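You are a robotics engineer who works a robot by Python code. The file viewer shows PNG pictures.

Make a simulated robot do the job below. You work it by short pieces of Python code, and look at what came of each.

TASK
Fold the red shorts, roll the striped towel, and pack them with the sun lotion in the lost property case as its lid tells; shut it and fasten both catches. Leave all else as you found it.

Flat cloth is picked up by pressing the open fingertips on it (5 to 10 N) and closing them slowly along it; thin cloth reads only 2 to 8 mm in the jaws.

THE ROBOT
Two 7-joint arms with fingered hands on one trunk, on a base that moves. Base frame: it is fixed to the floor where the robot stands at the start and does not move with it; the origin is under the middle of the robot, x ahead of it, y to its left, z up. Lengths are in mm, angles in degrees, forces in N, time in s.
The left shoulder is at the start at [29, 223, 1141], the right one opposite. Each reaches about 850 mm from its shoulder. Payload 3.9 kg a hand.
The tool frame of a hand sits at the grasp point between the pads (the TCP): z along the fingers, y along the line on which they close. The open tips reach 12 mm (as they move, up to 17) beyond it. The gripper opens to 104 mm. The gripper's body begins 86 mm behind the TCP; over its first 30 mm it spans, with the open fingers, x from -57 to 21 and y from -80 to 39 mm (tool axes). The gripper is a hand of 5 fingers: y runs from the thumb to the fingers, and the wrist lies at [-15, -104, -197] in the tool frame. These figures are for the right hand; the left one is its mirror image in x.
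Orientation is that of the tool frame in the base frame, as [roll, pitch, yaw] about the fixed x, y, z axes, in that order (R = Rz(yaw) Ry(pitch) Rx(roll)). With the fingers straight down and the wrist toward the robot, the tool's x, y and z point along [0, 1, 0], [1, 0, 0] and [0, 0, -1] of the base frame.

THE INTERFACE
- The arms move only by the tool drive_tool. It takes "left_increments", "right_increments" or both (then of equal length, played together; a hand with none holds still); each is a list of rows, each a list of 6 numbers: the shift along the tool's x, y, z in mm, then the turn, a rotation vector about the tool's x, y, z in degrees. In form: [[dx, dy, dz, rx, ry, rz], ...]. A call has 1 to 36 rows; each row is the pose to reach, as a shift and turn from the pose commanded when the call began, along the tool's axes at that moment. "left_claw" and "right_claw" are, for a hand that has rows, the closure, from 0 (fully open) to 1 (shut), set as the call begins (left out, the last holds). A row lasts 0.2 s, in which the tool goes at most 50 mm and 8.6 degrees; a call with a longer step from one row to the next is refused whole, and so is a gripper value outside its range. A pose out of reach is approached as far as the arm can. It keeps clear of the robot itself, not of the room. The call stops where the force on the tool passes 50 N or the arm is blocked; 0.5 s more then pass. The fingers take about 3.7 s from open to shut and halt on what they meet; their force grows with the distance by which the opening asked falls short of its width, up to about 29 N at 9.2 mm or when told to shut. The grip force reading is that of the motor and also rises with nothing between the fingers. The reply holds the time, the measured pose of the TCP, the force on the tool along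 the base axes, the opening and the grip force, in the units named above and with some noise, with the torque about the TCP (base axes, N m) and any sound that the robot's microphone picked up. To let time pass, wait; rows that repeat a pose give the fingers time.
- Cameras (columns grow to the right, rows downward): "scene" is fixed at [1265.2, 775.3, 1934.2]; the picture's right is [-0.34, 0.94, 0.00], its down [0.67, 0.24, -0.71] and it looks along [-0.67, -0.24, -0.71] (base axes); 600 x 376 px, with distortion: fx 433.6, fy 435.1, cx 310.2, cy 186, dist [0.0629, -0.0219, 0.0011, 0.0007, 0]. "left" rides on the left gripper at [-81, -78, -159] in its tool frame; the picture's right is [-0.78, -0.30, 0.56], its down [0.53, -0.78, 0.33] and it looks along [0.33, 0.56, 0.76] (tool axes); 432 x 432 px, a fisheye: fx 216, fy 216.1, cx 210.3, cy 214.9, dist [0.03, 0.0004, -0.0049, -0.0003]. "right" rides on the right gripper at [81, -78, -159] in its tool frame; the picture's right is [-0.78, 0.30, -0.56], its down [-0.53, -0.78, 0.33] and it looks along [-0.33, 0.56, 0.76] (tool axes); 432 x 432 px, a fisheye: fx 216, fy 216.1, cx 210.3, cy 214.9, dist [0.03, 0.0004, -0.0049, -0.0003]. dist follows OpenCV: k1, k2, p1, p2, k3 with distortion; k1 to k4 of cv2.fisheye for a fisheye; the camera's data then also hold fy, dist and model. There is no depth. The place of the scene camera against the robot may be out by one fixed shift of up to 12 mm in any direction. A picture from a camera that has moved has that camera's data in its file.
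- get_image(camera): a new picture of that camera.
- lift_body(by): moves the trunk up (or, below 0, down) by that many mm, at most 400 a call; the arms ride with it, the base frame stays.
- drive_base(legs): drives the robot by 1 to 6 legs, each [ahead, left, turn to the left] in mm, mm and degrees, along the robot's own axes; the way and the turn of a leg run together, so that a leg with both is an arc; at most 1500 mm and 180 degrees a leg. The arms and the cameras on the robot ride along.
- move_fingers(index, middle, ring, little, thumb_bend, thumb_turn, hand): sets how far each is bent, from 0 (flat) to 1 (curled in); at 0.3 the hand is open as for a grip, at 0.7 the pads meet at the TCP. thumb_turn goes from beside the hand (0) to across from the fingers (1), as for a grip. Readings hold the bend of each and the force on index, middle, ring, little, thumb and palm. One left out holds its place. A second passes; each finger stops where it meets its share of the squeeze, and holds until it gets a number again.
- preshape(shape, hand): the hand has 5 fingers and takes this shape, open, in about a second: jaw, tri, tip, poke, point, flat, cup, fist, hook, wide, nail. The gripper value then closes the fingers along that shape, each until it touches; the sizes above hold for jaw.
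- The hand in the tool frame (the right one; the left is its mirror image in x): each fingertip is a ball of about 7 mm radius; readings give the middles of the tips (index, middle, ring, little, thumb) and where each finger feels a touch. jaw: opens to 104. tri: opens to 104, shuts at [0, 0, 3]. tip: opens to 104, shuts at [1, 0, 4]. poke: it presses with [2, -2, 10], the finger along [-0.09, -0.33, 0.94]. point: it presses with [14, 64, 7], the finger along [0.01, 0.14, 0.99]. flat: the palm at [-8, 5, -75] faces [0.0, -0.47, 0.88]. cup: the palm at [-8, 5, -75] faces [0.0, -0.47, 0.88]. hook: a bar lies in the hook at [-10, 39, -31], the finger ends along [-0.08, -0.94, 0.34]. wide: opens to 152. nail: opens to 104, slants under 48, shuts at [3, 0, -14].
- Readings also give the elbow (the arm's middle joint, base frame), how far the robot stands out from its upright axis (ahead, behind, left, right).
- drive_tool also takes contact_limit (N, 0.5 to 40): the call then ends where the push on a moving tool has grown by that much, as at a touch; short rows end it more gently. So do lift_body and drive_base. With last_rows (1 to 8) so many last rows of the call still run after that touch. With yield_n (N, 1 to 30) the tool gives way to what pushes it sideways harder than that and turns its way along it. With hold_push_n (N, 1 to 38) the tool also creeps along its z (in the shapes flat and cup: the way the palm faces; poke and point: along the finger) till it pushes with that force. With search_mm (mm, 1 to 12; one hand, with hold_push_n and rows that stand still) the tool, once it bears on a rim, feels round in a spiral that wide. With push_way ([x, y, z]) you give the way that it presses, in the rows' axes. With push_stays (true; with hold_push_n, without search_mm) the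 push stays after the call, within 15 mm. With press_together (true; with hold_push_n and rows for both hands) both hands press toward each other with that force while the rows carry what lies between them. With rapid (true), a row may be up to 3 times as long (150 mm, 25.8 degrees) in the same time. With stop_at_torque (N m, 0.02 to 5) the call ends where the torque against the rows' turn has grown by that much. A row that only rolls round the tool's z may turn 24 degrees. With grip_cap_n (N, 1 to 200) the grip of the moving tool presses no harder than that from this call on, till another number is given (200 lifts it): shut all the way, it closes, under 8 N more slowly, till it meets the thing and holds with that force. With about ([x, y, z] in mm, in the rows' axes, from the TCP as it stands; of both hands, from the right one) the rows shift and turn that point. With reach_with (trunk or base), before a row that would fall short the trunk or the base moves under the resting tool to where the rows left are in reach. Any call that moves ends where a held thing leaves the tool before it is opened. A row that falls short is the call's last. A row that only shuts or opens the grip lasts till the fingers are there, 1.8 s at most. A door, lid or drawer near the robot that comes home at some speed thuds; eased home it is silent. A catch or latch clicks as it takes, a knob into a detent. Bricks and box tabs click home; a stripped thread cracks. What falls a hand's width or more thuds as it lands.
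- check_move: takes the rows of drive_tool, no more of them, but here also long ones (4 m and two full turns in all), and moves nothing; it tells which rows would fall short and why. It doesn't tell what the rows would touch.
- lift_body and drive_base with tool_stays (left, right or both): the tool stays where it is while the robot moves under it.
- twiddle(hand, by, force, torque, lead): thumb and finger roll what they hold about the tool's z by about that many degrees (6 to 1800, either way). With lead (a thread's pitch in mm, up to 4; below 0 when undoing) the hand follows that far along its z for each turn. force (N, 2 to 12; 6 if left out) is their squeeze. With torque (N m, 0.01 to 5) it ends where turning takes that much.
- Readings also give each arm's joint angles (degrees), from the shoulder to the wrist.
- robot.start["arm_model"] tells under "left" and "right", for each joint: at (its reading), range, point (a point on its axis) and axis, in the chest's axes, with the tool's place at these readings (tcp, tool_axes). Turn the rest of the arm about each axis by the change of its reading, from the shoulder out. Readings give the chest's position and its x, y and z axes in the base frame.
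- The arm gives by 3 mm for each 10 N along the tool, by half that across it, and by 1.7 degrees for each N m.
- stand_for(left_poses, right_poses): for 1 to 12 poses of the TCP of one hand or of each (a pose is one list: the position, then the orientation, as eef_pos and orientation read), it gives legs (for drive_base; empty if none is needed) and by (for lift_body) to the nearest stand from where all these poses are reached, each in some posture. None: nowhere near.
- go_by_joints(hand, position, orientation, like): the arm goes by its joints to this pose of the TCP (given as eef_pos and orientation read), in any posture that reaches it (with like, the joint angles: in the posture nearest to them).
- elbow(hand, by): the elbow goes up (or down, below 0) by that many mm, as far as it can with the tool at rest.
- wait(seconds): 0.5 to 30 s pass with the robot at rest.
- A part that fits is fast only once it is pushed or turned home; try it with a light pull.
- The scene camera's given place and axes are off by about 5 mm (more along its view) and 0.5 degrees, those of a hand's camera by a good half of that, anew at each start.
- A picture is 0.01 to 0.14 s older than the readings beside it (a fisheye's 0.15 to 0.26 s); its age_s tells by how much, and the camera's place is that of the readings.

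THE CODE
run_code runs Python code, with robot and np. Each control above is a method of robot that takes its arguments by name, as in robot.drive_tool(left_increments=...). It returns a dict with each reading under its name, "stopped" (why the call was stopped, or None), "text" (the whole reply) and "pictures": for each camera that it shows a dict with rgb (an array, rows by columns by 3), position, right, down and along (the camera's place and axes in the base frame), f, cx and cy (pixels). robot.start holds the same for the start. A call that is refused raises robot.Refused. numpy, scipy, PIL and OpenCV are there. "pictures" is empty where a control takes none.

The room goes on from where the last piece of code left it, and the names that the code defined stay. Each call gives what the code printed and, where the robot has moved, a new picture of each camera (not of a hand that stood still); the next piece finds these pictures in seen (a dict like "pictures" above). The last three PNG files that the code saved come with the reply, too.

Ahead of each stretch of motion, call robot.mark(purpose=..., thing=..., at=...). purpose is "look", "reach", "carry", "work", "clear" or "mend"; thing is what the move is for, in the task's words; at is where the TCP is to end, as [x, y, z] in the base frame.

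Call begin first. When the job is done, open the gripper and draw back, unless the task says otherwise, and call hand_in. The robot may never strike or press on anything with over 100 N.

Request:
begin()

```text
The code runs in /workdir/runs/start0.
time_s: 0.0
left_eef_pos: [487.7, 53.0, 932.8]
left_orientation: [-179.9, 0.0, 90.2]
left_contact_force: [0.0, 0.0, 0.0]
left_moment: [0.0, 0.0, 0.0]
left_gripper_width: 103.8
left_grasp_force: 0.0
left_shape: jaw
left_bend: [0.3, 0.3, 0.3, 0.3, 0.3, 0.97]
left_finger forces: [0.1, 0.0, 0.1, 0.0, 0.0, 0.0]
left_fingertips: [[-6.0, 57.6, 3.0], [11.6, 59.3, 3.9], [28.0, 59.9, -0.1], [43.0, 57.2, -18.4], [-0.7, -58.9, 2.5]]
left_joint angles: [76.2, 27.1, -71.4, 112.1, 42.2, -96.8, 74.0]
left_elbow: [317.0, 355.0, 1056.0]
right_eef_pos: [431.7, -396.1, 954.9]
right_orientation: [-180.0, -0.1, 90.1]
right_contact_force: [0.0, 0.0, 0.0]
right_moment: [0.0, 0.0, 0.0]
right_gripper_width: 103.8
right_grasp_force: 0.0
right_shape: jaw
right_bend: [0.3, 0.3, 0.3, 0.3, 0.3, 0.97]
right_finger forces: [0.0, 0.0, 0.0, 0.0, 0.1, 0.0]
right_fingertips: [[6.1, 58.3, 3.2], [-11.5, 58.9, 3.8], [-28.3, 58.7, -0.5], [-43.1, 56.8, -19.4], [0.4, -58.6, 2.5]]
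right_joint angles: [-10.5, 133.6, -13.2, 119.8, 78.2, -15.5, 56.3]
right_elbow: [103.0, -464.0, 1351.0]
trunk travel left (down, up): [-258.0, 134.0]
robot x, y, heading: [0.8, 0.4, 0.2]
stands out: [560.0, 390.0, 420.0, 540.0]
chest position: [-9.8, -1.4, 1142.5]
chest axes: [[0.9978, 0.0001, -0.0667], [-0.0001, 1.0, 0.0012], [0.0667, -0.0012, 0.9978]]
at 0 s; pictures: scene, right, left
```

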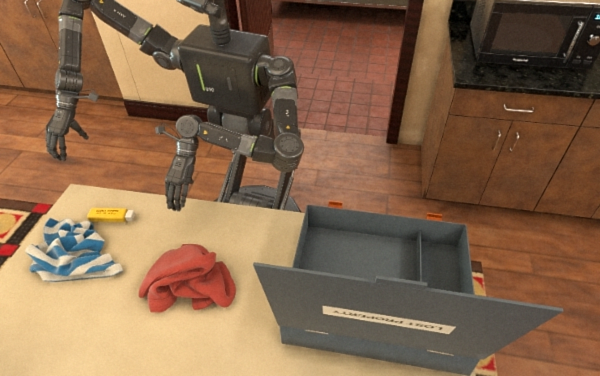

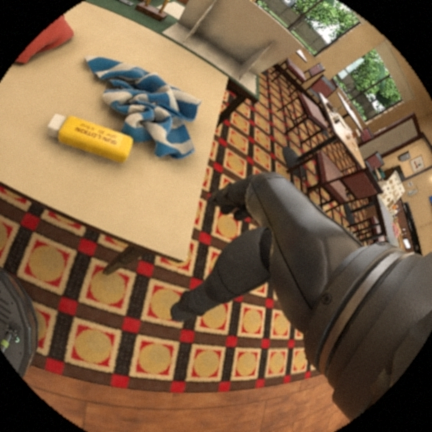

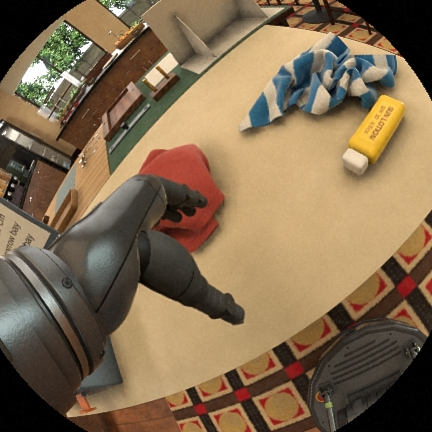

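```python
import numpy as np, cv2, json
from PIL import Image
s=robot.start
print(s.keys())
for k,v in s['pictures'].items():
    print(k,{a:(b if a!='rgb' else b.shape) for a,b in v.items()})
print(s['arm_model'])
def save(img,name,scale=3,crop=None):
    a=img
    if crop is not None:
        x0,y0,x1,y1=crop; a=a[y0:y1,x0:x1]
    a=cv2.resize(a,None,fx=scale,fy=scale,interpolation=cv2.INTER_CUBIC)
    Image.fromarray(a).save(name)
save(s['pictures']['scene']['rgb'],'scene0.png',3)
save(s['pictures']['left']['rgb'],'left0.png',3)
save(s['pictures']['right']['rgb'],'right0.png',3)
```

```text
dict_keys(['stopped', 'text', 'time_s', 'left_eef_pos', 'left_orientation', 'left_contact_force', 'left_moment', 'left_gripper_width', 'left_grasp_force', 'left_shape', 'left_bend', 'left_finger forces', 'left_fingertips', 'left_joint angles', 'left_elbow', 'right_eef_pos', 'right_orientation', 'right_contact_force', 'right_moment', 'right_gripper_width', 'right_grasp_force', 'right_shape', 'right_bend', 'right_finger forces', 'right_fingertips', 'right_joint angles', 'right_elbow', 'trunk travel left (down, up)', 'robot x, y, heading', 'stands out', 'chest position', 'chest axes', 'pictures', 'arm_model'])
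scene {'position': array([1265.2,  775.3, 1934.2]), 'right': array([-0.3363,  0.9418,  0.    ]), 'down': array([ 0.6667,  0.238 , -0.7063]), 'along': array([-0.6652, -0.2375, -0.7079]), 'f': 433.6, 'cx': 310.2, 'cy': 186.0, 'fy': 435.1, 'dist': array([ 0.0629, -0.0219,  0.0011,  0.0007,  0.    ]), 'model': 'radial', 'age_s': 0.049, 'rgb': (376, 600, 3)}
right {'position': array([ 353.2, -314.9, 1115. ]), 'right': array([ 0.2965, -0.7771,  0.5552]), 'down': array([-0.7761, -0.5349, -0.3342]), 'along': array([ 0.5567, -0.3318, -0.7616]), 'f': 216.0, 'cx': 210.3, 'cy': 214.9, 'fy': 216.1, 'dist': array([ 0.03  ,  0.0004, -0.0049, -0.0003]), 'model': 'fisheye', 'age_s': 0.19, 'rgb': (432, 432, 3)}
left {'position': array([ 408.8,  -29.3, 1091.7]), 'right': array([-0.2939, -0.7772, -0.5564]), 'down': array([-0.7791,  0.532 , -0.3317]), 'along': array([ 0.5538,  0.336 , -0.7619]), 'f': 216.0, 'cx': 210.3, 'cy': 214.9, 'fy': 216.1, 'dist': array([ 0.03  ,  0.0004, -0.0049, -0.0003]), 'model': 'fisheye', 'age_s': 0.236, 'rgb': (432, 432, 3)}
{'left': {'at': [76.15, 27.08, -71.43, 112.09, 42.24, -96.81, 73.96], 'range': [[-66.0, 170.0], [-23.0, 147.0], [-147.0, 147.0], [2.0, 144.0], [-164.0, 164.0], [-115.0, 115.0], [-172.0, 172.0]], 'point': [[38.9, 155.0, 0.4], [38.9, 224.5, 0.3], [123.9, 269.2, -20.6], [332.1, 356.6, -65.3], [364.7, 266.5, -41.3], [392.2, 70.5, 14.7], [428.1, 70.5, -27.0]], 'axis': [[-0.0001, -1.0, 0.0012], [0.2384, 0.0012, 0.9712], [-0.8647, -0.4549, 0.2128], [-0.0852, -0.2848, -0.9548], [-0.1335, 0.9529, -0.2723], [-0.7268, -0.2809, -0.6268], [-0.6532, 0.0005, 0.7572]], 'slides': [False, False, False, False, False, False, False], 'tcp': [509.5, 55.3, -175.2], 'tool_axes': [[-0.0033, 1.0, -0.0035], [0.9978, 0.0035, 0.066], [0.066, -0.0032, -0.9978]]}, 'right':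 {'at': [-10.52, 133.57, -13.17, 119.78, 78.2, -15.53, 56.28], 'range': [[-66.0, 170.0], [-23.0, 147.0], [-147.0, 147.0], [2.0, 144.0], [-164.0, 164.0], [-115.0, 115.0], [-172.0, 172.0]], 'point': [[38.8, -152.1, 0.8], [38.8, -221.6, 0.8], [51.1, -292.8, 67.5], [98.4, -461.9, 216.4], [181.6, -454.5, 163.7], [334.4, -408.7, 33.9], [370.4, -408.7, -7.7]], 'axis': [[-0.0001, -1.0, 0.0012], [-0.9834, 0.0003, 0.1816], [0.1251, -0.7237, 0.6787], [0.3523, 0.6719, 0.6515], [0.7429, 0.2227, -0.6313], [0.6293, -0.554, 0.5451], [0.6546, -0.0002, -0.756]], 'slides': [False, False, False, False, False, False, False], 'tcp': [452.0, -393.8, -155.8], 'tool_axes': [[-0.0009, 1.0, -0.0011], [0.9977, 0.001, 0.0678], [0.0678, -0.001, -0.9977]]}}
at 0 s; pictures: scene0.png, left0.png, right0.png
```

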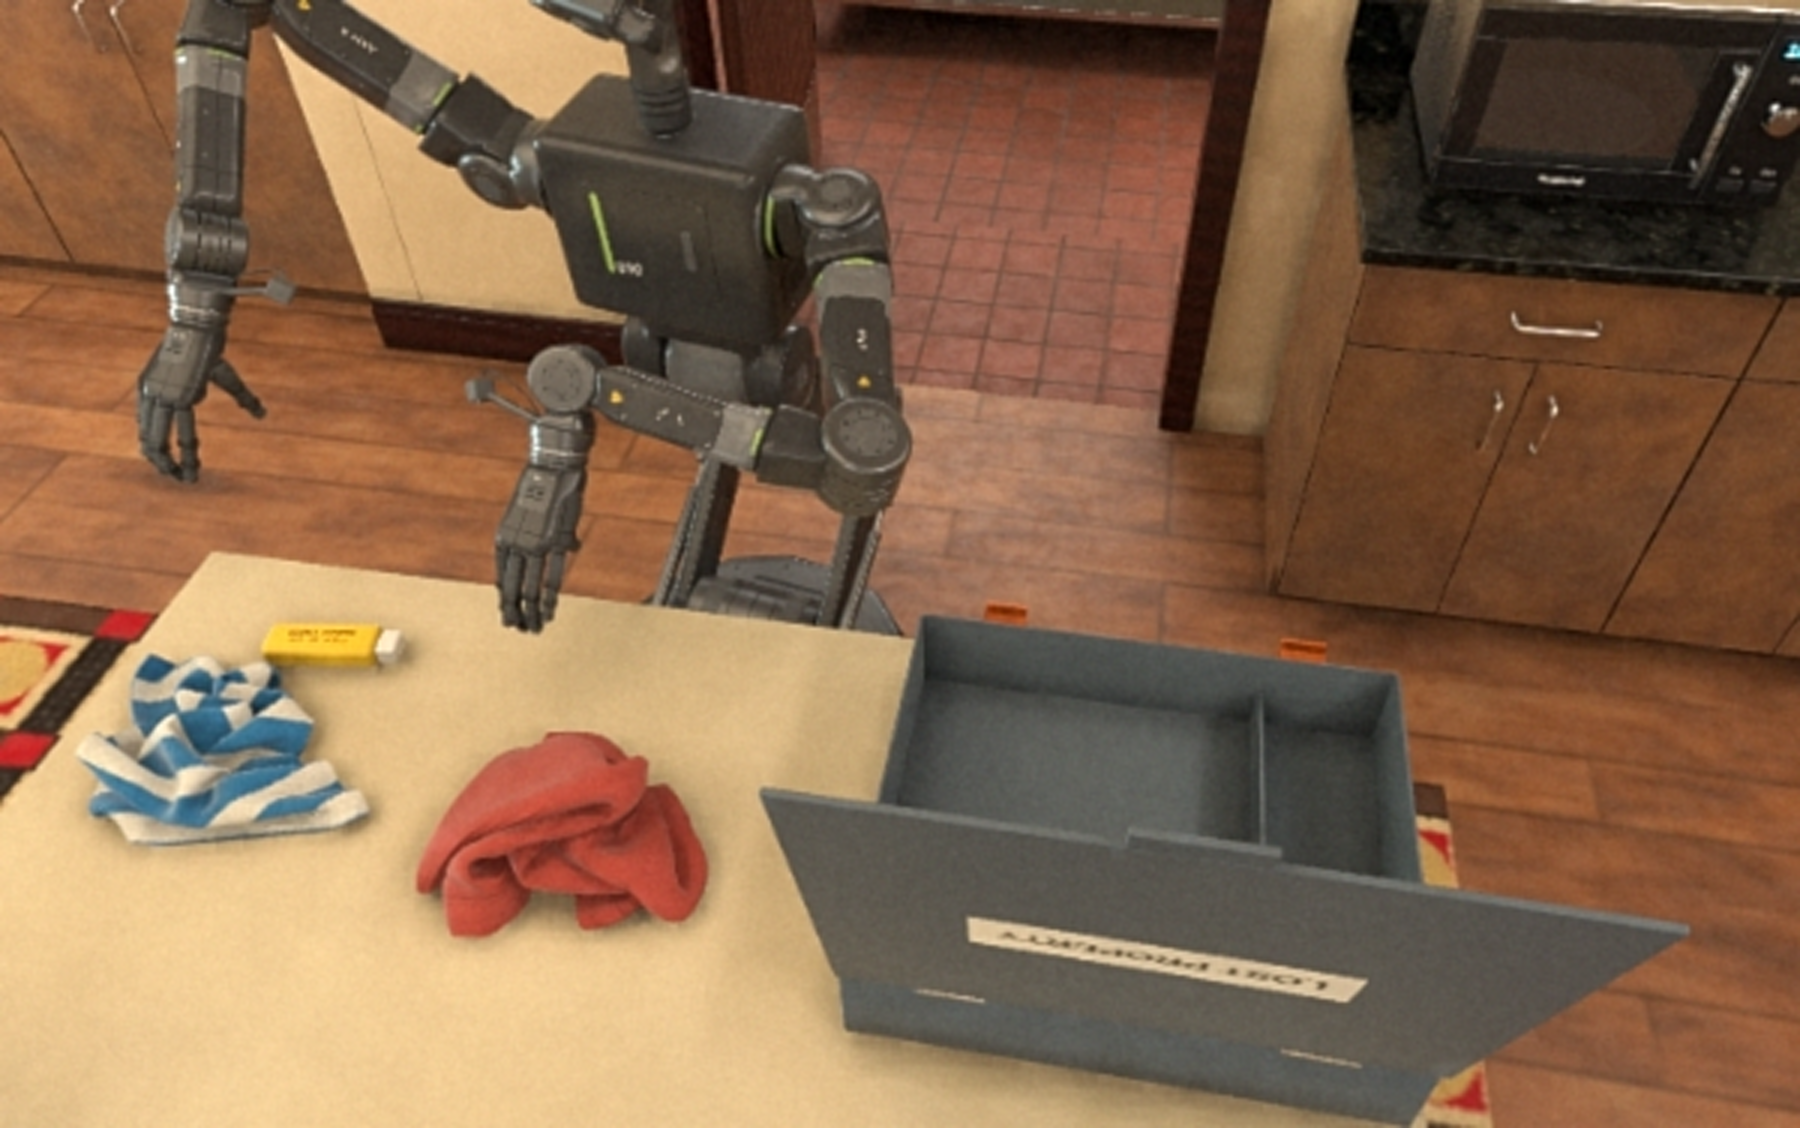

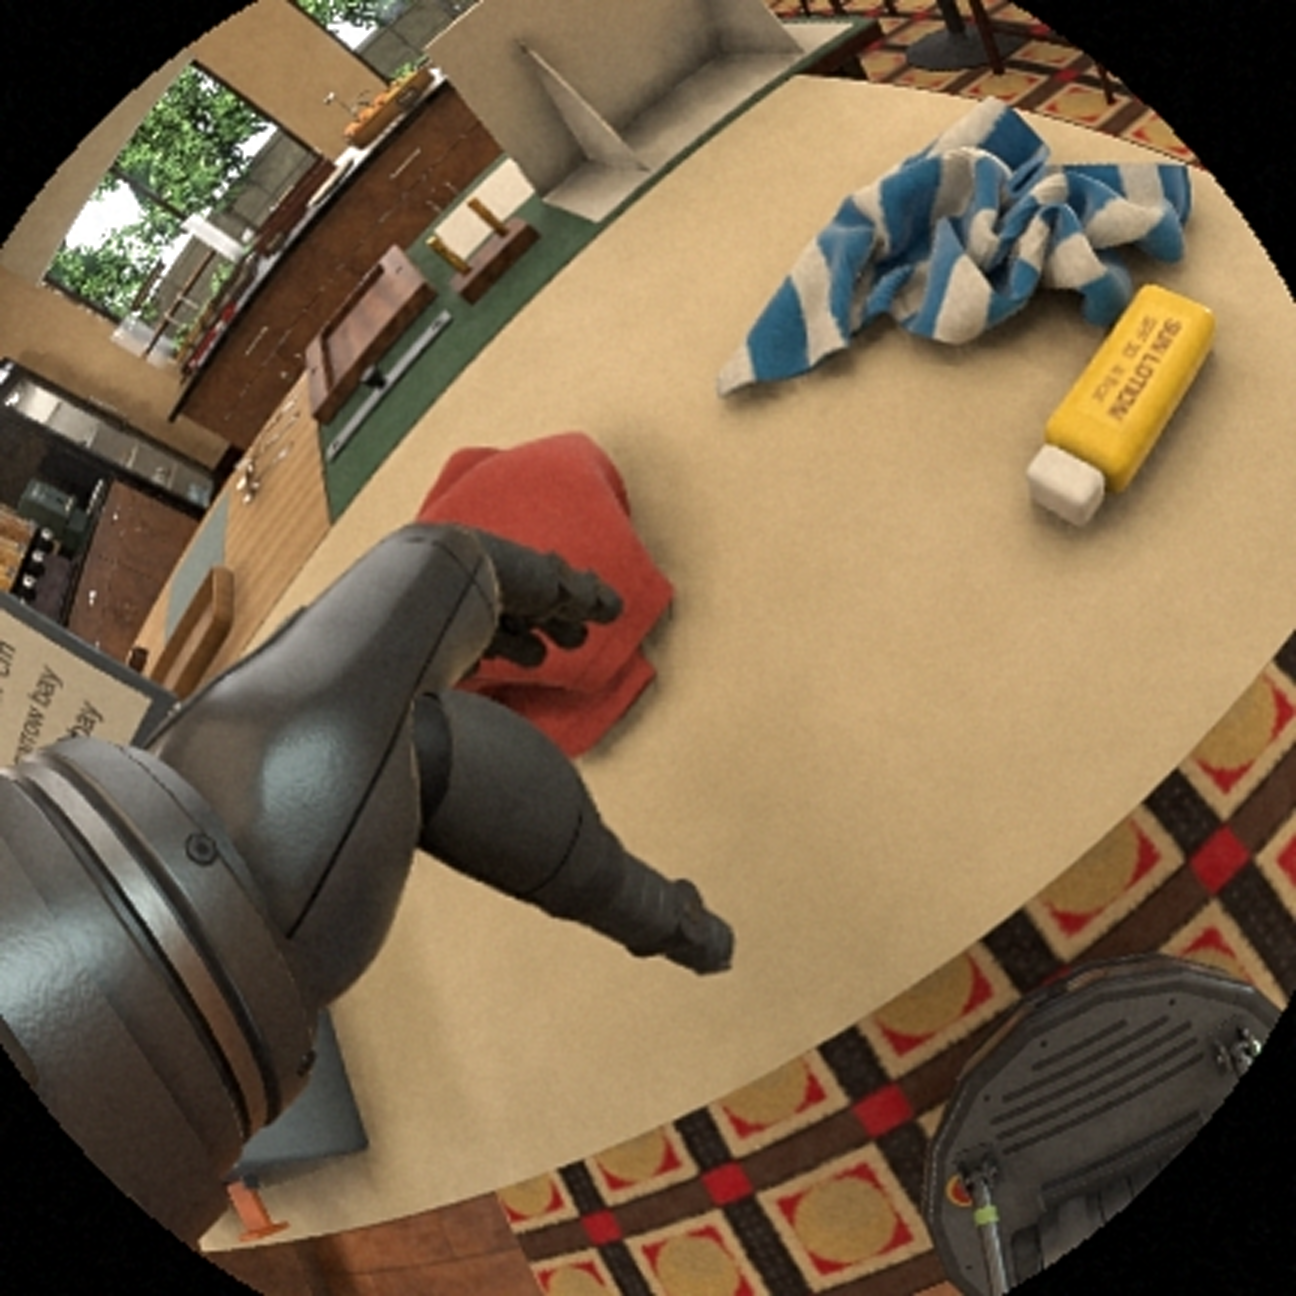

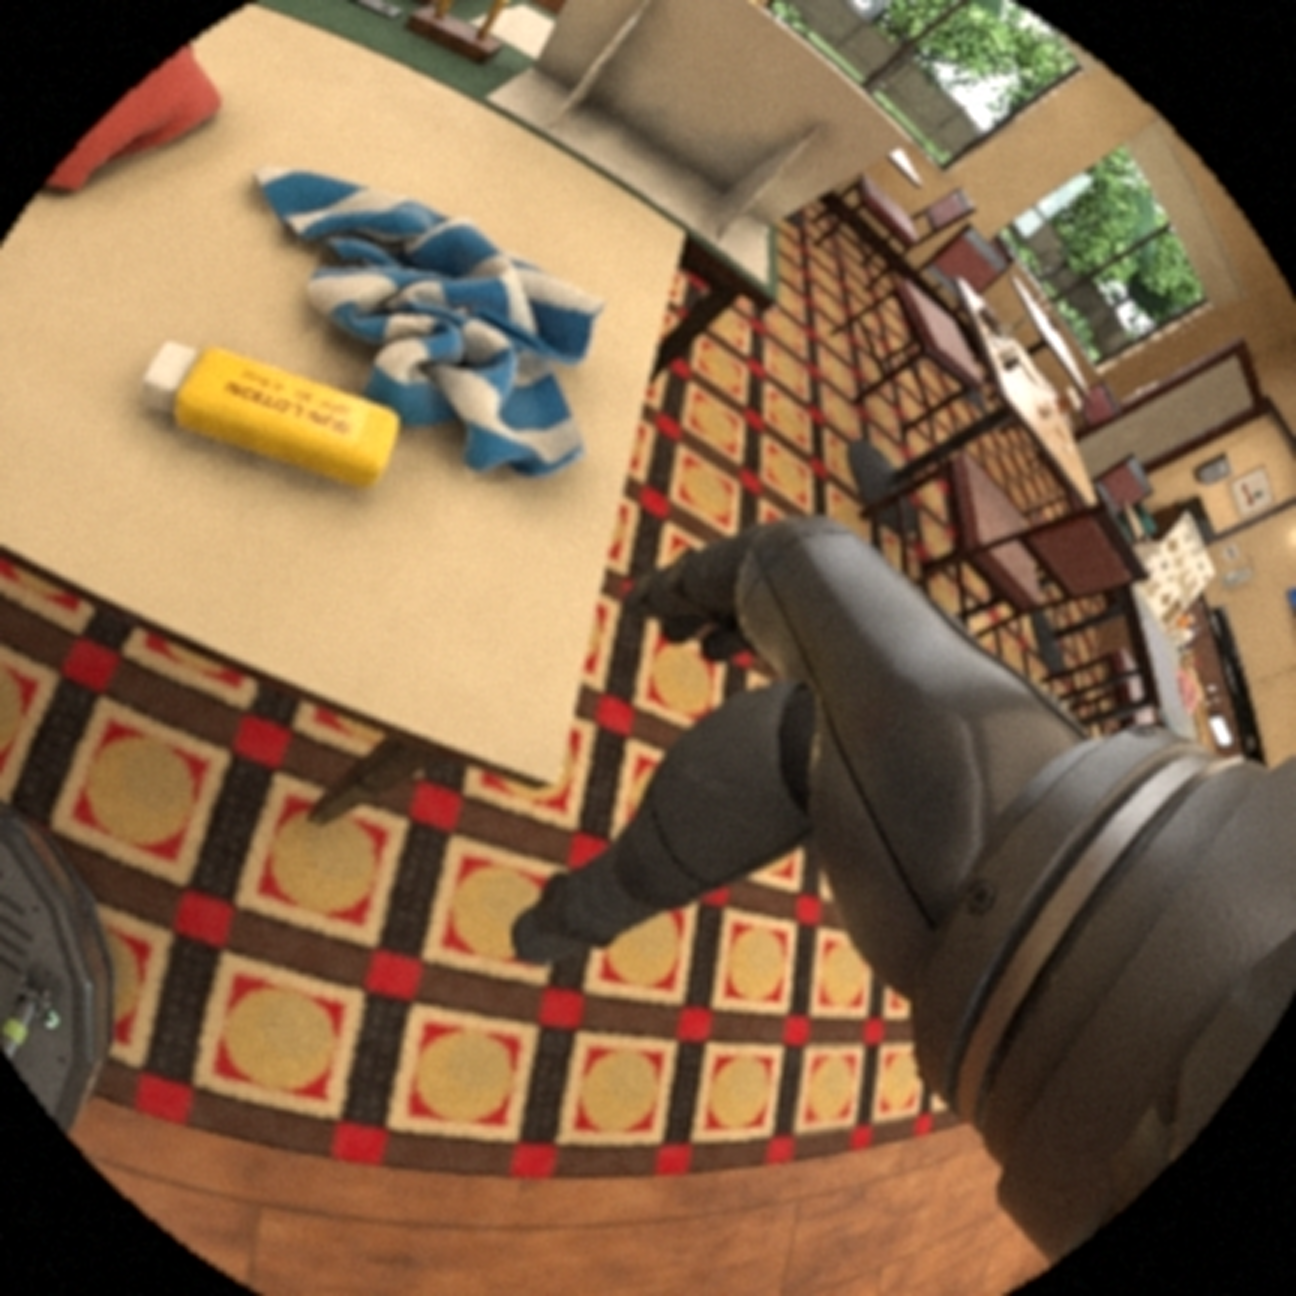

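```python
from scipy.spatial.transform import Rotation as Rot
def camR(p): 
    R=np.array([p['right'],p['down'],p['along']],float).T
    U,_,Vt=np.linalg.svd(R); return U@Vt
def Kmat(p): return np.array([[p['f'],0,p['cx']],[0,p.get('fy',p['f']),p['cy']],[0,0,1.]])
def ray(p,uv):
    u,v=uv
    if p['model']=='fisheye':
        x=(u-p['cx'])/p['f']; y=(v-p['cy'])/p['fy']; td=np.hypot(x,y); th=td; k=p['dist']
        for i in range(20):
            th=td/(1+k[0]*th**2+k[1]*th**4+k[2]*th**6+k[3]*th**8)
        d=np.array([np.sin(th)*x/max(td,1e-9),np.sin(th)*y/max(td,1e-9),np.cos(th)])
    else:
        q=cv2.undistortPoints(np.array([[[u,v]]],float),Kmat(p),np.array(p['dist'],float))[0,0]
        d=np.array([q[0],q[1],1.]); d/=np.linalg.norm(d)
    return np.array(p['position'],float),camR(p)@d
def proj(p,P):
    P=np.asarray(P,float); sh=P.shape[:-1]; P=P.reshape(-1,3)
    c=(P-p['position'])@camR(p)
    if p['model']=='fisheye':
        r=np.hypot(c[:,0],c[:,1]); th=np.arctan2(r,c[:,2]); k=p['dist']
        td=th*(1+k[0]*th**2+k[1]*th**4+k[2]*th**6+k[3]*th**8)
        td=np.where(th>1.6,10,td)
        u=p['cx']+p['f']*td*c[:,0]/np.maximum(r,1e-9); v=p['cy']+p['fy']*td*c[:,1]/np.maximum(r,1e-9)
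    else:
        x=c[:,0]/c[:,2]; y=c[:,1]/c[:,2]; k1,k2,p1,p2,k3=p['dist']; r2=x*x+y*y
        g=1+k1*r2+k2*r2**2+k3*r2**3
        u=p['cx']+p['f']*(x*g+2*p1*x*y+p2*(r2+2*x*x)); v=p['cy']+p['fy']*(y*g+p1*(r2+2*y*y)+2*p2*x*y)
    return np.stack([u,v],-1).reshape(sh+(2,))
def onz(p,uv,z):
    o,d=ray(p,uv); return o+d*(z-o[2])/d[2]
def tri(*obs):
    A=np.zeros((3,3)); b=np.zeros(3); rs=[]
    for p,uv in obs:
        o,d=ray(p,uv); M=np.eye(3)-np.outer(d,d); A+=M; b+=M@o; rs.append((o,d))
    P=np.linalg.solve(A,b)
    return P.round(1),[round(float(np.linalg.norm((np.eye(3)-np.outer(d,d))@(P-o))),1) for o,d in rs]
def up(uv,s=3,off=(0,0)): return ((uv[0]+.5)/s-.5+off[0],(uv[1]+.5)/s-.5+off[1])
P0=s['pictures']; S,L,Rr=P0['scene'],P0['left'],P0['right']
print('table corner',tri((S,up((213,551))),(Rr,up((553,783)))))
print('towel tip',tri((S,up((368,808))),(Rr,up((257,175))),(L,up((720,388)))))
print('far corner',tri((Rr,up((686,232))),(L,up((797,75)))))
print('cap',tri((S,up((394,640))),(Rr,up((168,362))),(L,up((1066,472)))))
```

```text
table corner (array([ 478.1, -439.4,  796.3]), [0.6, 0.6])
towel tip (array([737.8, -25.6, 811.4]), [4.8, 1.2, 5.0])
far corner (array([1122.6, -324.7,  805.6]), [0.0, 0.0])
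cap (array([ 544.9, -132.6,  824.2]), [6.9, 1.4, 6.9])
at 0 s; pictures: none, as the robot has not moved
```

```python
ZT=800.
def ortho(p,z=None,xr=(400,1150),yr=(-500,900),res=1.0,grid=100,name=None,pts=None):
    # picture: up = +x, left = +y (as the robot sees it)
    z=ZT if z is None else z
    xs=np.arange(xr[1],xr[0],-res); ys=np.arange(yr[1],yr[0],-res)
    X,Y=np.meshgrid(xs,ys,indexing='ij')
    uv=proj(p,np.stack([X,Y,np.full_like(X,z)],-1)).astype(np.float32)
    im=cv2.remap(p['rgb'],uv[...,0],uv[...,1],cv2.INTER_CUBIC)
    if grid:
        ov=im.copy()
        for x in range(int(np.ceil(xr[0]/grid))*grid,int(xr[1])+1,grid):
            r=int(round((xr[1]-x)/res)); cv2.line(ov,(0,r),(im.shape[1],r),(0,0,0),1)
        for y in range(int(np.ceil(yr[0]/grid))*grid,int(yr[1])+1,grid):
            c=int(round((yr[1]-y)/res)); cv2.line(ov,(c,0),(c,im.shape[0]),(0,0,0),1)
        im=cv2.addWeighted(im,.75,ov,.25,0)
        for x in range(int(np.ceil(xr[0]/grid))*grid,int(xr[1])+1,grid):
            r=int(round((xr[1]-x)/res)); cv2.putText(im,str(x),(2,r-2),0,.45,(0,0,255),1)
        for y in range(int(np.ceil(yr[0]/grid))*grid,int(yr[1])+1,grid):
            c=int(round((yr[1]-y)/res)); cv2.putText(im,str(y),(c+2,12),0,.45,(0,0,255),1)
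    if pts is not None:
        for q in pts: cv2.circle(im,(int(round((yr[1]-q[1])/res)),int(round((xr[1]-q[0])/res))),4,(0,255,0),1)
    if name: Image.fromarray(im).save(name)
    return im
ortho(S,name='oS.png',xr=(300,1250));ortho(L,name='oL.png',xr=(300,1250));ortho(Rr,name='oR.png',xr=(300,1250));
```

```text
at 0 s; pictures: oS.png, oL.png, oR.png
```

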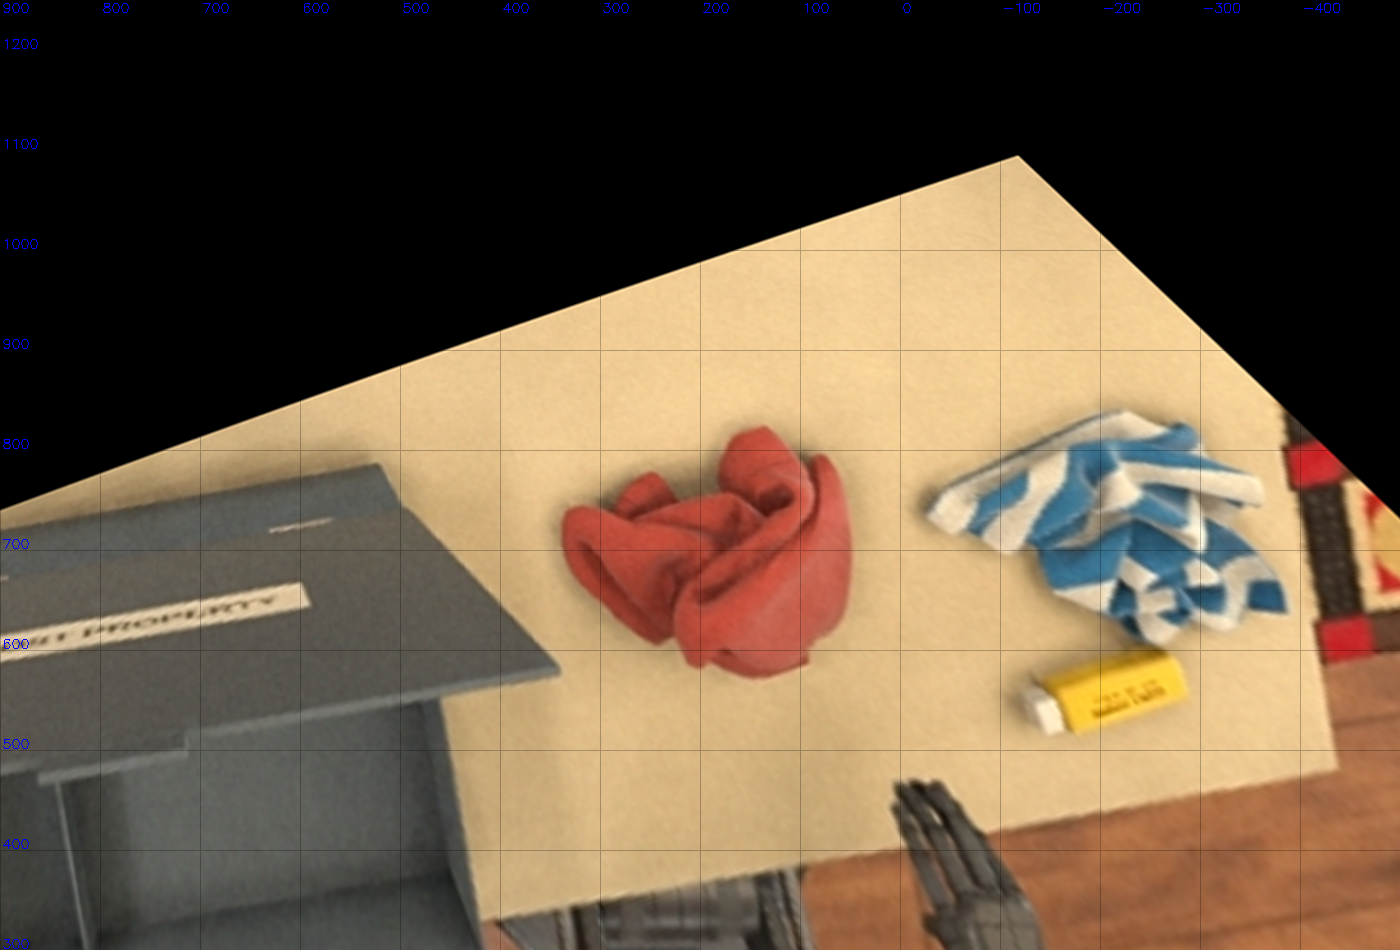

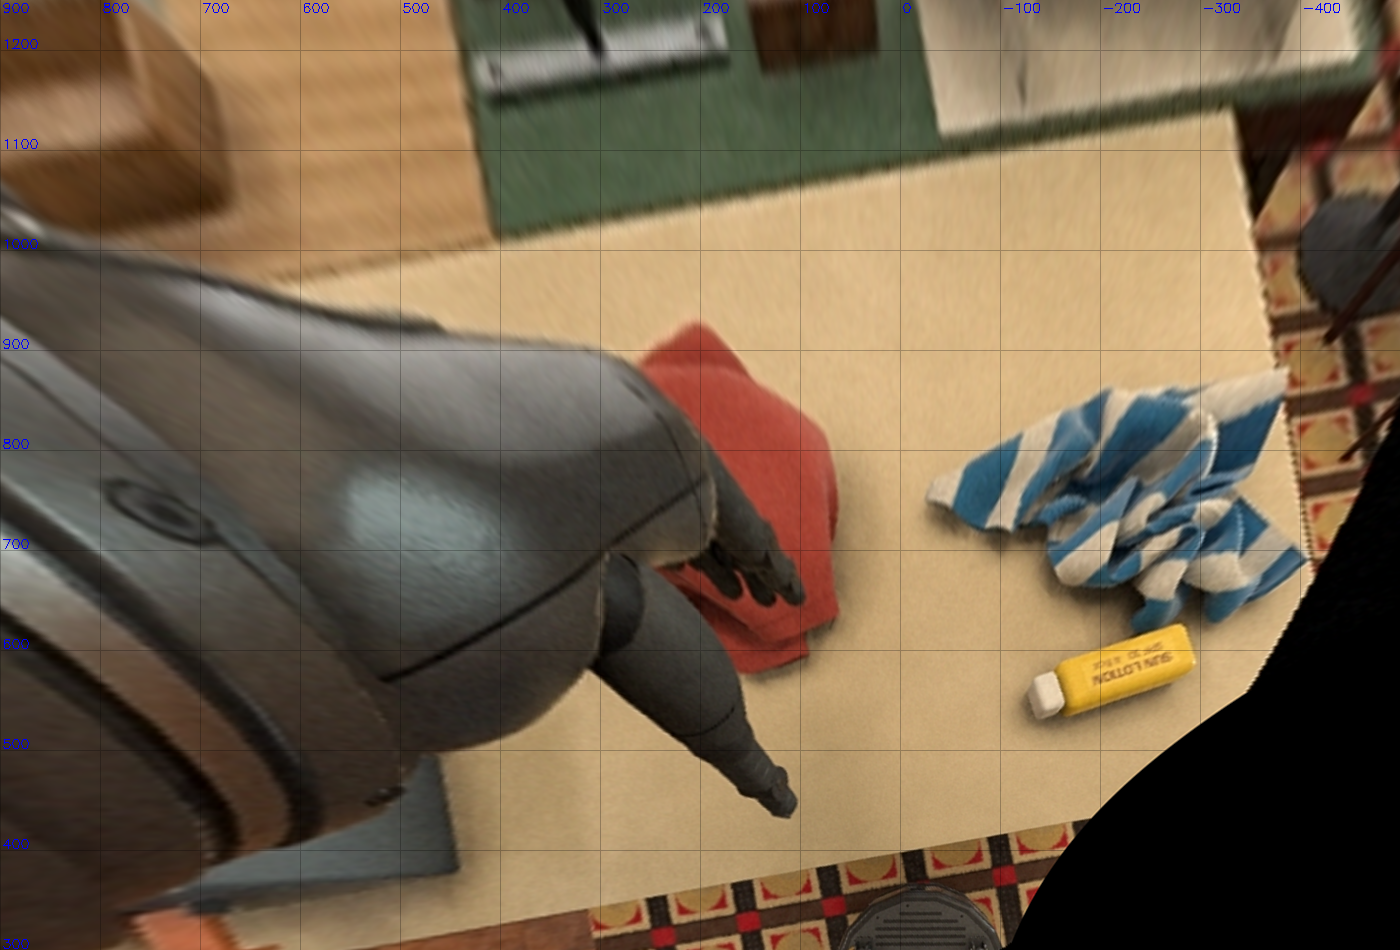

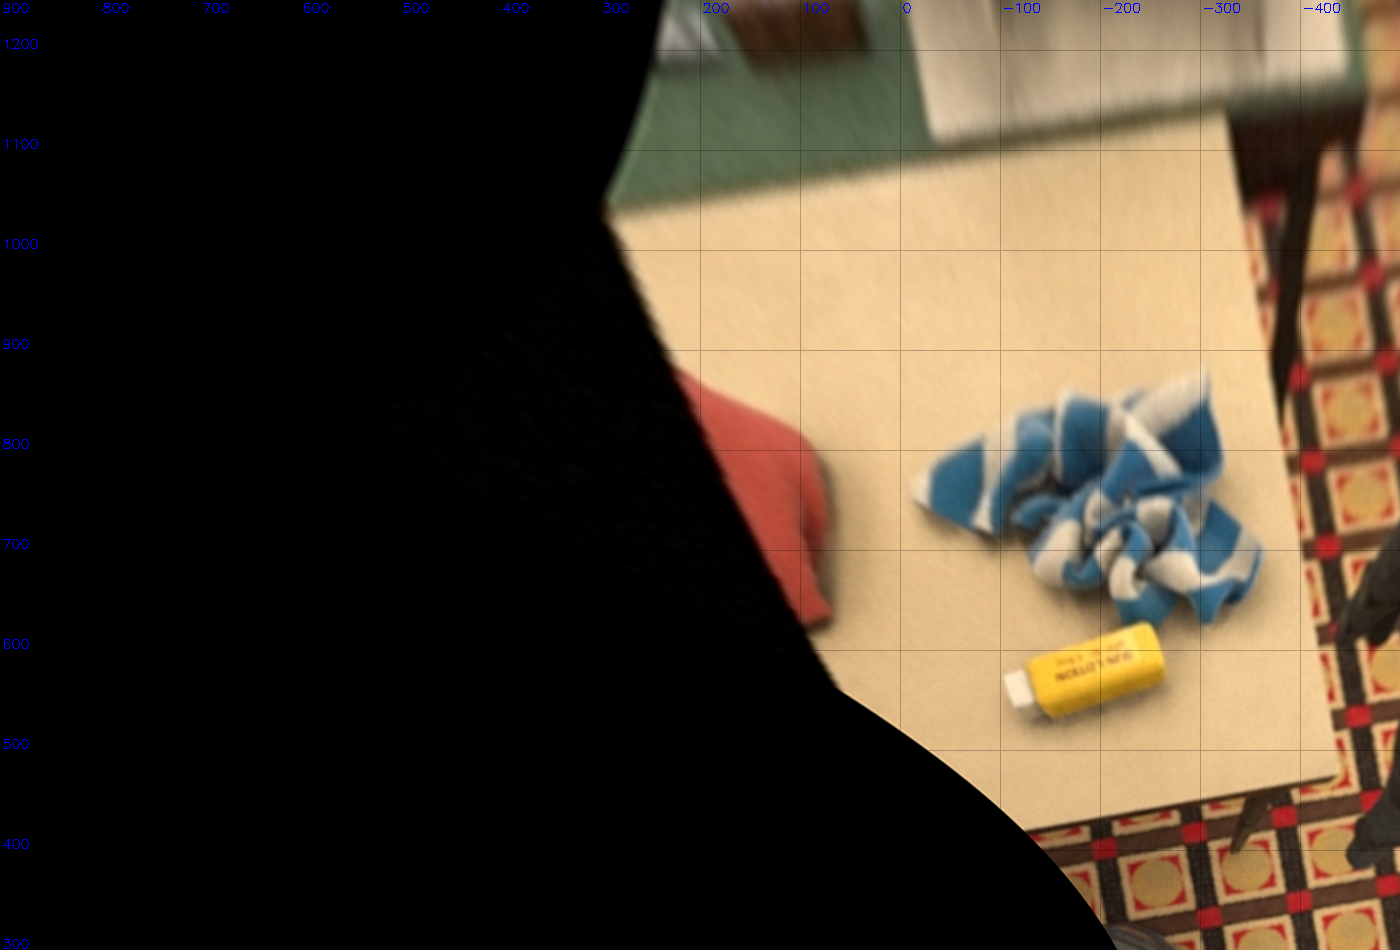

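```python
save(S['rgb'],'c0.png',5,crop=(240,180,580,376))
for n,uv in dict(farR_bot=(846,1028),farL_bot=(1413,1124)).items(): print(n,onz(S,up(uv),ZT).round())
for z in (880,890,900,910,920,930):
    print(z,[onz(S,up(uv),z).round() for uv in [(922,616),(1397,675),(836,978),(1440,1078)]])
print(onz(L,up((368,1150)),ZT))
```

```text
farR_bot [785. 522. 800.]
farL_bot [ 698. 1006.  800.]
880 [array([361., 441., 880.]), array([272., 936., 880.]), array([781., 515., 880.]), array([ 693., 1008.,  880.])]
890 [array([370., 444., 890.]), array([281., 934., 890.]), array([786., 517., 890.]), array([ 698., 1005.,  890.])]
900 [array([378., 448., 900.]), array([290., 933., 900.]), array([791., 520., 900.]), array([ 704., 1003.,  900.])]
910 [array([387., 451., 910.]), array([300., 931., 910.]), array([795., 522., 910.]), array([ 709., 1001.,  910.])]
920 [array([395., 454., 920.]), array([309., 930., 920.]), array([800., 525., 920.]), array([714., 999., 920.])]
930 [array([404., 457., 930.]), array([319., 928., 930.]), array([804., 527., 930.]), array([720., 997., 930.])]
[376.02306011 443.83869554 800.        ]
at 0 s; pictures: c0.png
```

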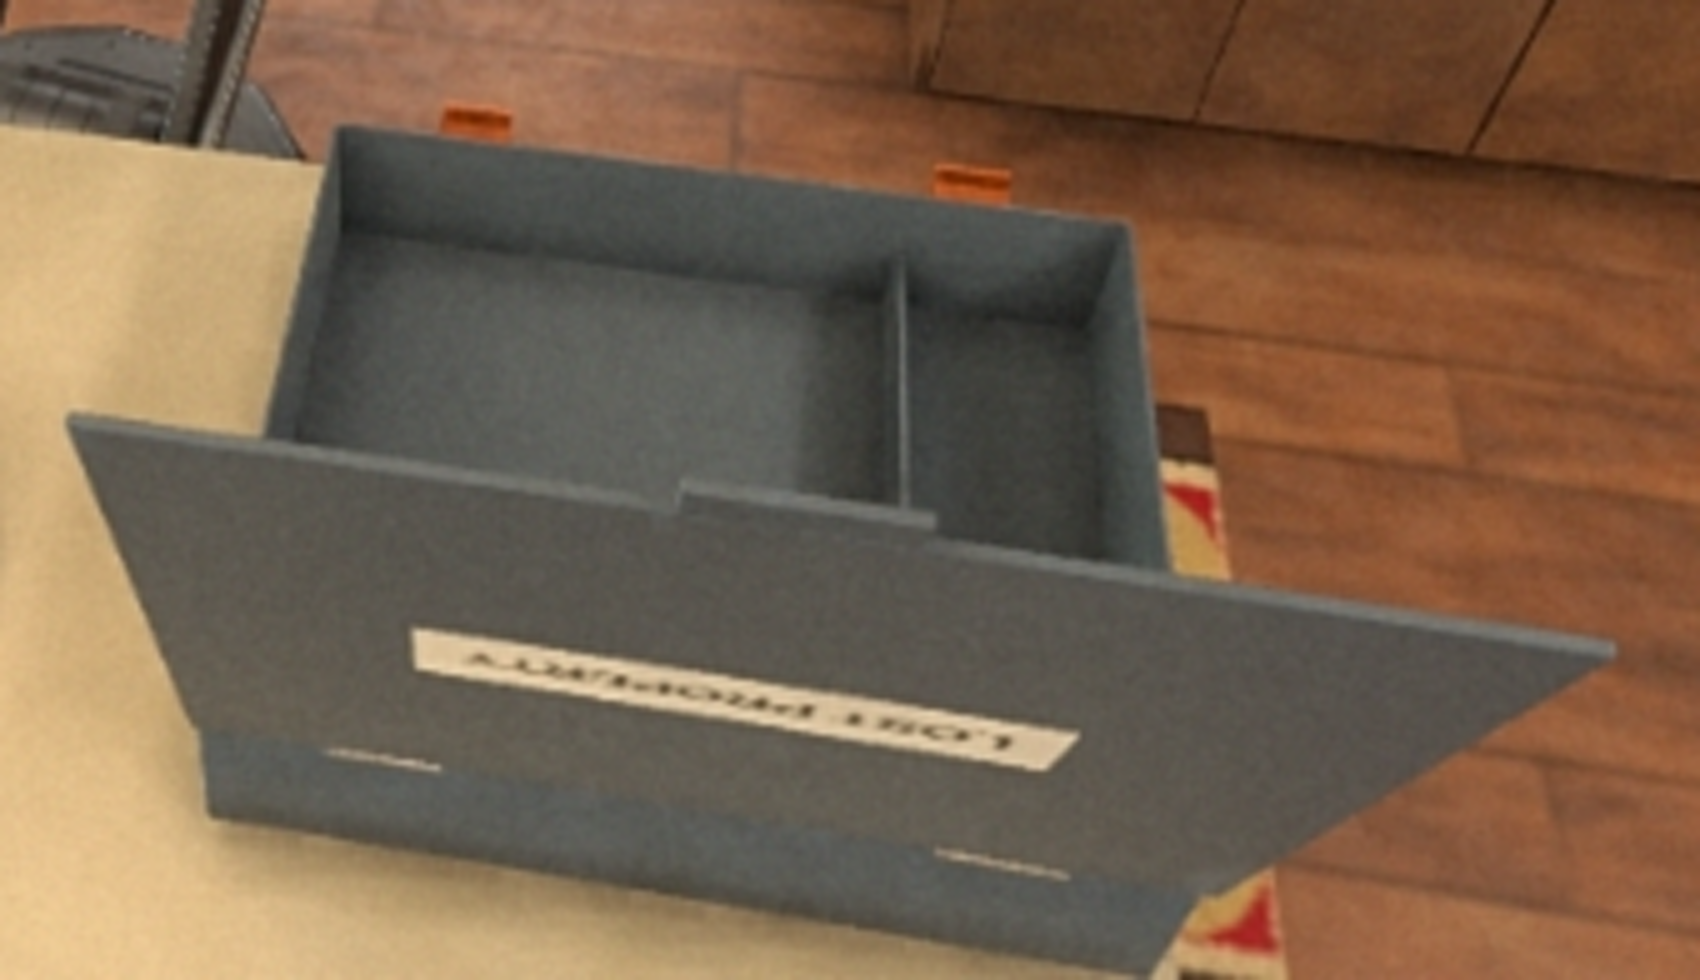

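```python
from scipy.interpolate import PchipInterpolator
from scipy.spatial.transform import Slerp
last=dict(robot.start)
LOG=[]
def upd(r):
    global last
    for k,v in r.items():
        if k!='pictures': last[k]=v
    LOG.append({k:v for k,v in r.items() if k!='pictures'})
    return r
def pose(h):
    return np.array(last[h+'_eef_pos'],float),Rot.from_euler('xyz',last[h+'_orientation'],degrees=True).as_matrix()
RD=np.array([[0,1,0],[1,0,0],[0,0,-1.]]).T
def Rz(a): return Rot.from_euler('z',a,degrees=True).as_matrix()
def Rx(a): return Rot.from_euler('x',a,degrees=True).as_matrix()
def Ry(a): return Rot.from_euler('y',a,degrees=True).as_matrix()
def Rd(yaw=0,pitch=0,roll=0):
    # yaw: azimuth of tool y; pitch>0: fingers tilt forward (toward tool y); roll>0: fingers tilt to the left
    return Rz(yaw)@Rx(roll)@Ry(-pitch)@RD
def eul(R): return [float(a) for a in Rot.from_matrix(R).as_euler('xyz',degrees=True)]
def rel(h,poses,start=None):
    p0,R0=pose(h) if start is None else start
    return [[float(a) for a in list(R0.T@(np.asarray(p,float)-p0))+list(np.degrees(Rot.from_matrix(R0.T@R).as_rotvec()))] for p,R in poses]
def plan(wps,v=200,w=38,ease=True,nmin=2,starts=None):
    # wps: {hand:[(p,R),...]} same count; returns {hand:[poses]} per row
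    H=list(wps); full={}
    for h in H:
        f=[pose(h) if not starts or h not in starts else starts[h]]
        for p,R in wps[h]:
            f.append((f[-1][0] if p is None else np.asarray(p,float),f[-1][1] if R is None else R))
        full[h]=f
    n=len(full[H[0]])
    dur=[max(1e-3,max(max(np.linalg.norm(full[h][i+1][0]-full[h][i][0])/v,np.degrees(Rot.from_matrix(full[h][i][1].T@full[h][i+1][1]).magnitude())/w) for h in H)) for i in range(n-1)]
    t=np.concatenate([[0],np.cumsum(dur)])
    fp={h:PchipInterpolator(t,np.array([f[0] for f in full[h]])) for h in H}
    fr={h:Slerp(t,Rot.from_matrix(np.array([f[1] for f in full[h]]))) for h in H}
    tt=np.linspace(0,t[-1],600); 
    ds=np.zeros(599)
    for h in H:
        ds=np.maximum(ds,np.linalg.norm(np.diff(fp[h](tt),axis=0),axis=1)/v)
        q=fr[h](tt); ds=np.maximum(ds,np.degrees((q[:-1].inv()*q[1:]).magnitude())/w)
    sarr=np.concatenate([[0],np.cumsum(ds+1e-9)]); T=sarr[-1]
    N=max(nmin,int(np.ceil(T/.2))+(2 if ease else 0))
    wt=np.ones(N)
    if ease and N>=4: wt[0]=wt[-1]=.3; wt[1]=wt[-2]=.7
    sk=np.cumsum(wt)/wt.sum()*T
    tk=np.clip(np.interp(sk,sarr,tt),0,t[-1])
    return {h:[(fp[h](a),fr[h](a).as_matrix()) for a in tk] for h in H}
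def show(r=None,hands=('left','right')):
    r=r or last
    print('t',r.get('time_s'),'stopped:',r.get('stopped'))
    for h in hands:
        p,R=pose(h)
        print(' ',h,p,'ori',last[h+'_orientation'],'F',last[h+'_contact_force'],'w',last[h+'_gripper_width'],'g',last[h+'_grasp_force'],'ff',last[h+'_finger forces'],'j',last[h+'_joint angles'],'elb',last[h+'_elbow'])
def move(left=None,right=None,v=200,w=38,lc=None,rc=None,hold=0,ease=True,nmin=2,quiet=False,starts=None,**kw):
    wps={}
    if left is not None: wps['left']=left
    if right is not None: wps['right']=right
    pl=plan(wps,v,w,ease,nmin,starts)
    for h in pl: pl[h]+= [pl[h][-1]]*hold
    N=len(next(iter(pl.values()))); i=0; r=None
    nch=int(np.ceil(N/36)); ch=int(np.ceil(N/nch))
    while i<N:
        a={h+'_increments':rel(h,pl[h][i:i+ch],start=(starts[h] if (starts and h in starts and i==0) else None)) for h in pl}
        if i==0:
            if lc is not None: a['left_claw']=lc
            if rc is not None: a['right_claw']=rc
        r=upd(robot.drive_tool(**a,**kw)); i+=ch
        if r['stopped']: break
    if not quiet: show(r,list(pl))
    return r
def check(left=None,right=None,v=240,w=42):
    wps={}
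    if left is not None: wps['left']=left
    if right is not None: wps['right']=right
    pl=plan(wps,v,w,False)
    N=len(next(iter(pl.values())))
    idx=np.unique(np.linspace(0,N-1,min(N,36)).round().astype(int))
    r=robot.check_move(**{h+'_increments':rel(h,[pl[h][i] for i in idx]) for h in pl})
    print(r['text']); return r
def campose(h,p,R):
    c0=P0[h]; p0=np.array(robot.start[h+'_eef_pos']); R0=Rot.from_euler('xyz',robot.start[h+'_orientation'],degrees=True).as_matrix()
    c=dict(c0); c['position']=np.asarray(p)+R@R0.T@(c0['position']-p0)
    for k in ('right','down','along'): c[k]=R@R0.T@c0[k]
    return c
TA=10.
def T2B(u,v,z): return Rz(TA)@np.array([u,v,z],float)
def B2T(p): return Rz(-TA)@np.asarray(p,float)
lab=[T2B(900,450,1000),T2B(900,790,1000),T2B(950,450,1250),T2B(950,790,1250),np.array([700,190,830.]),T2B(447,372,895),T2B(447,868,895)]
for yaw,pit,pos in [(50,20,(520,230,1030)),(60,30,(520,260,1060)),(70,25,(520,260,1050))]:
    c=campose('left',pos,Rd(yaw,pit)); print(yaw,pit,c['position'].round(),proj(c,np.array(lab)).round().tolist())
    check(left=[(pos,Rd(yaw,pit))])
```

```text
50 20 [ 500.   78. 1152.] [[198.0, 134.0], [148.0, 160.0], [147.0, 60.0], [111.0, 110.0], [357.0, 221.0], [155.0, 314.0], [101.0, 267.0]]
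every row is in reach
left fingertips at the last pose, as now bent (base frame): [[559.0, 270.0, 1048.0], [547.0, 282.0, 1047.0], [534.0, 292.0, 1051.0], [516.0, 295.0, 1068.0], [484.0, 189.0, 1009.0]]
60 30 [ 517.   91. 1158.] [[251.0, 146.0], [197.0, 165.0], [204.0, 66.0], [165.0, 111.0], [403.0, 263.0], [180.0, 323.0], [137.0, 263.0]]
every row is in reach
left fingertips at the last pose, as now bent (base frame): [[550.0, 303.0, 1087.0], [536.0, 313.0, 1087.0], [521.0, 320.0, 1091.0], [502.0, 317.0, 1106.0], [494.0, 218.0, 1030.0]]
70 25 [ 549.  101. 1160.] [[265.0, 117.0], [210.0, 132.0], [216.0, 30.0], [176.0, 76.0], [409.0, 265.0], [182.0, 296.0], [146.0, 229.0]]
every row is in reach
left fingertips at the last pose, as now bent (base frame): [[543.0, 310.0, 1073.0], [527.0, 317.0, 1072.0], [511.0, 322.0, 1076.0], [493.0, 317.0, 1092.0], [501.0, 212.0, 1024.0]]
at 0 s; pictures: scene
```

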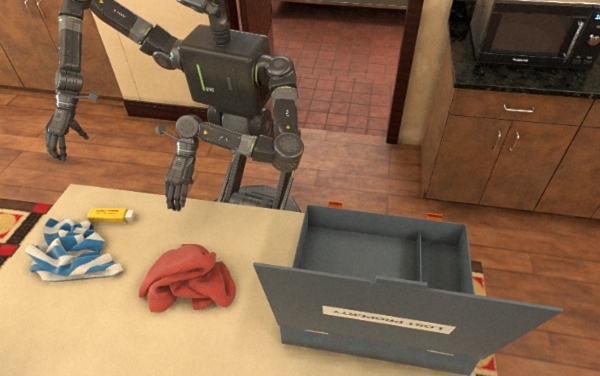

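```python
tgt=(545,250,1040)
robot.mark(purpose='look',thing='lid of the lost property case',at=list(tgt))
r=move(left=[(tgt,Rd(55,20))])
def snap(c):
    return robot.get_image(camera=c)['pictures'][c]
L1=snap('left'); save(L1['rgb'],'l1.png',3)
def persp(p,target,fov=60,size=900,name=None,upv=(0,0,1)):
    a=np.asarray(target,float)-p['position']; a/=np.linalg.norm(a)
    rgt=np.cross(a,upv); rgt/=np.linalg.norm(rgt); dn=np.cross(a,rgt)
    f=size/2/np.tan(np.radians(fov/2)); g=(np.arange(size)-size/2+.5)/f
    X,Y=np.meshgrid(g,g)
    P=p['position']+1000*(a+X[...,None]*rgt+Y[...,None]*dn)
    uv=proj(p,P).astype(np.float32); im=cv2.remap(p['rgb'],uv[...,0],uv[...,1],cv2.INTER_CUBIC)
    if name: Image.fromarray(im).save(name)
    return dict(rgb=im,position=p['position'],right=rgt,down=dn,along=a,f=f,fy=f,cx=size/2-.5,cy=size/2-.5,dist=np.zeros(5),model='radial')
V=persp(L1,T2B(900,620,1100),55,name='lid.png')
```

```text
t 3.2 stopped: None
  left [ 543.7  250.5 1041. ] ori [159.8, 0.0, 145.1] F [-0.3, -0.2, -0.6] w 103.8 g 0.0 ff [0.0, 0.0, 0.1, 0.1, 0.0, 0.1] j [108.3, 35.0, -99.7, 103.7, 50.1, -114.2, 112.5] elb [300.0, 395.0, 1208.0]
at 3 s; pictures: scene, left, l1.png, lid.png
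```

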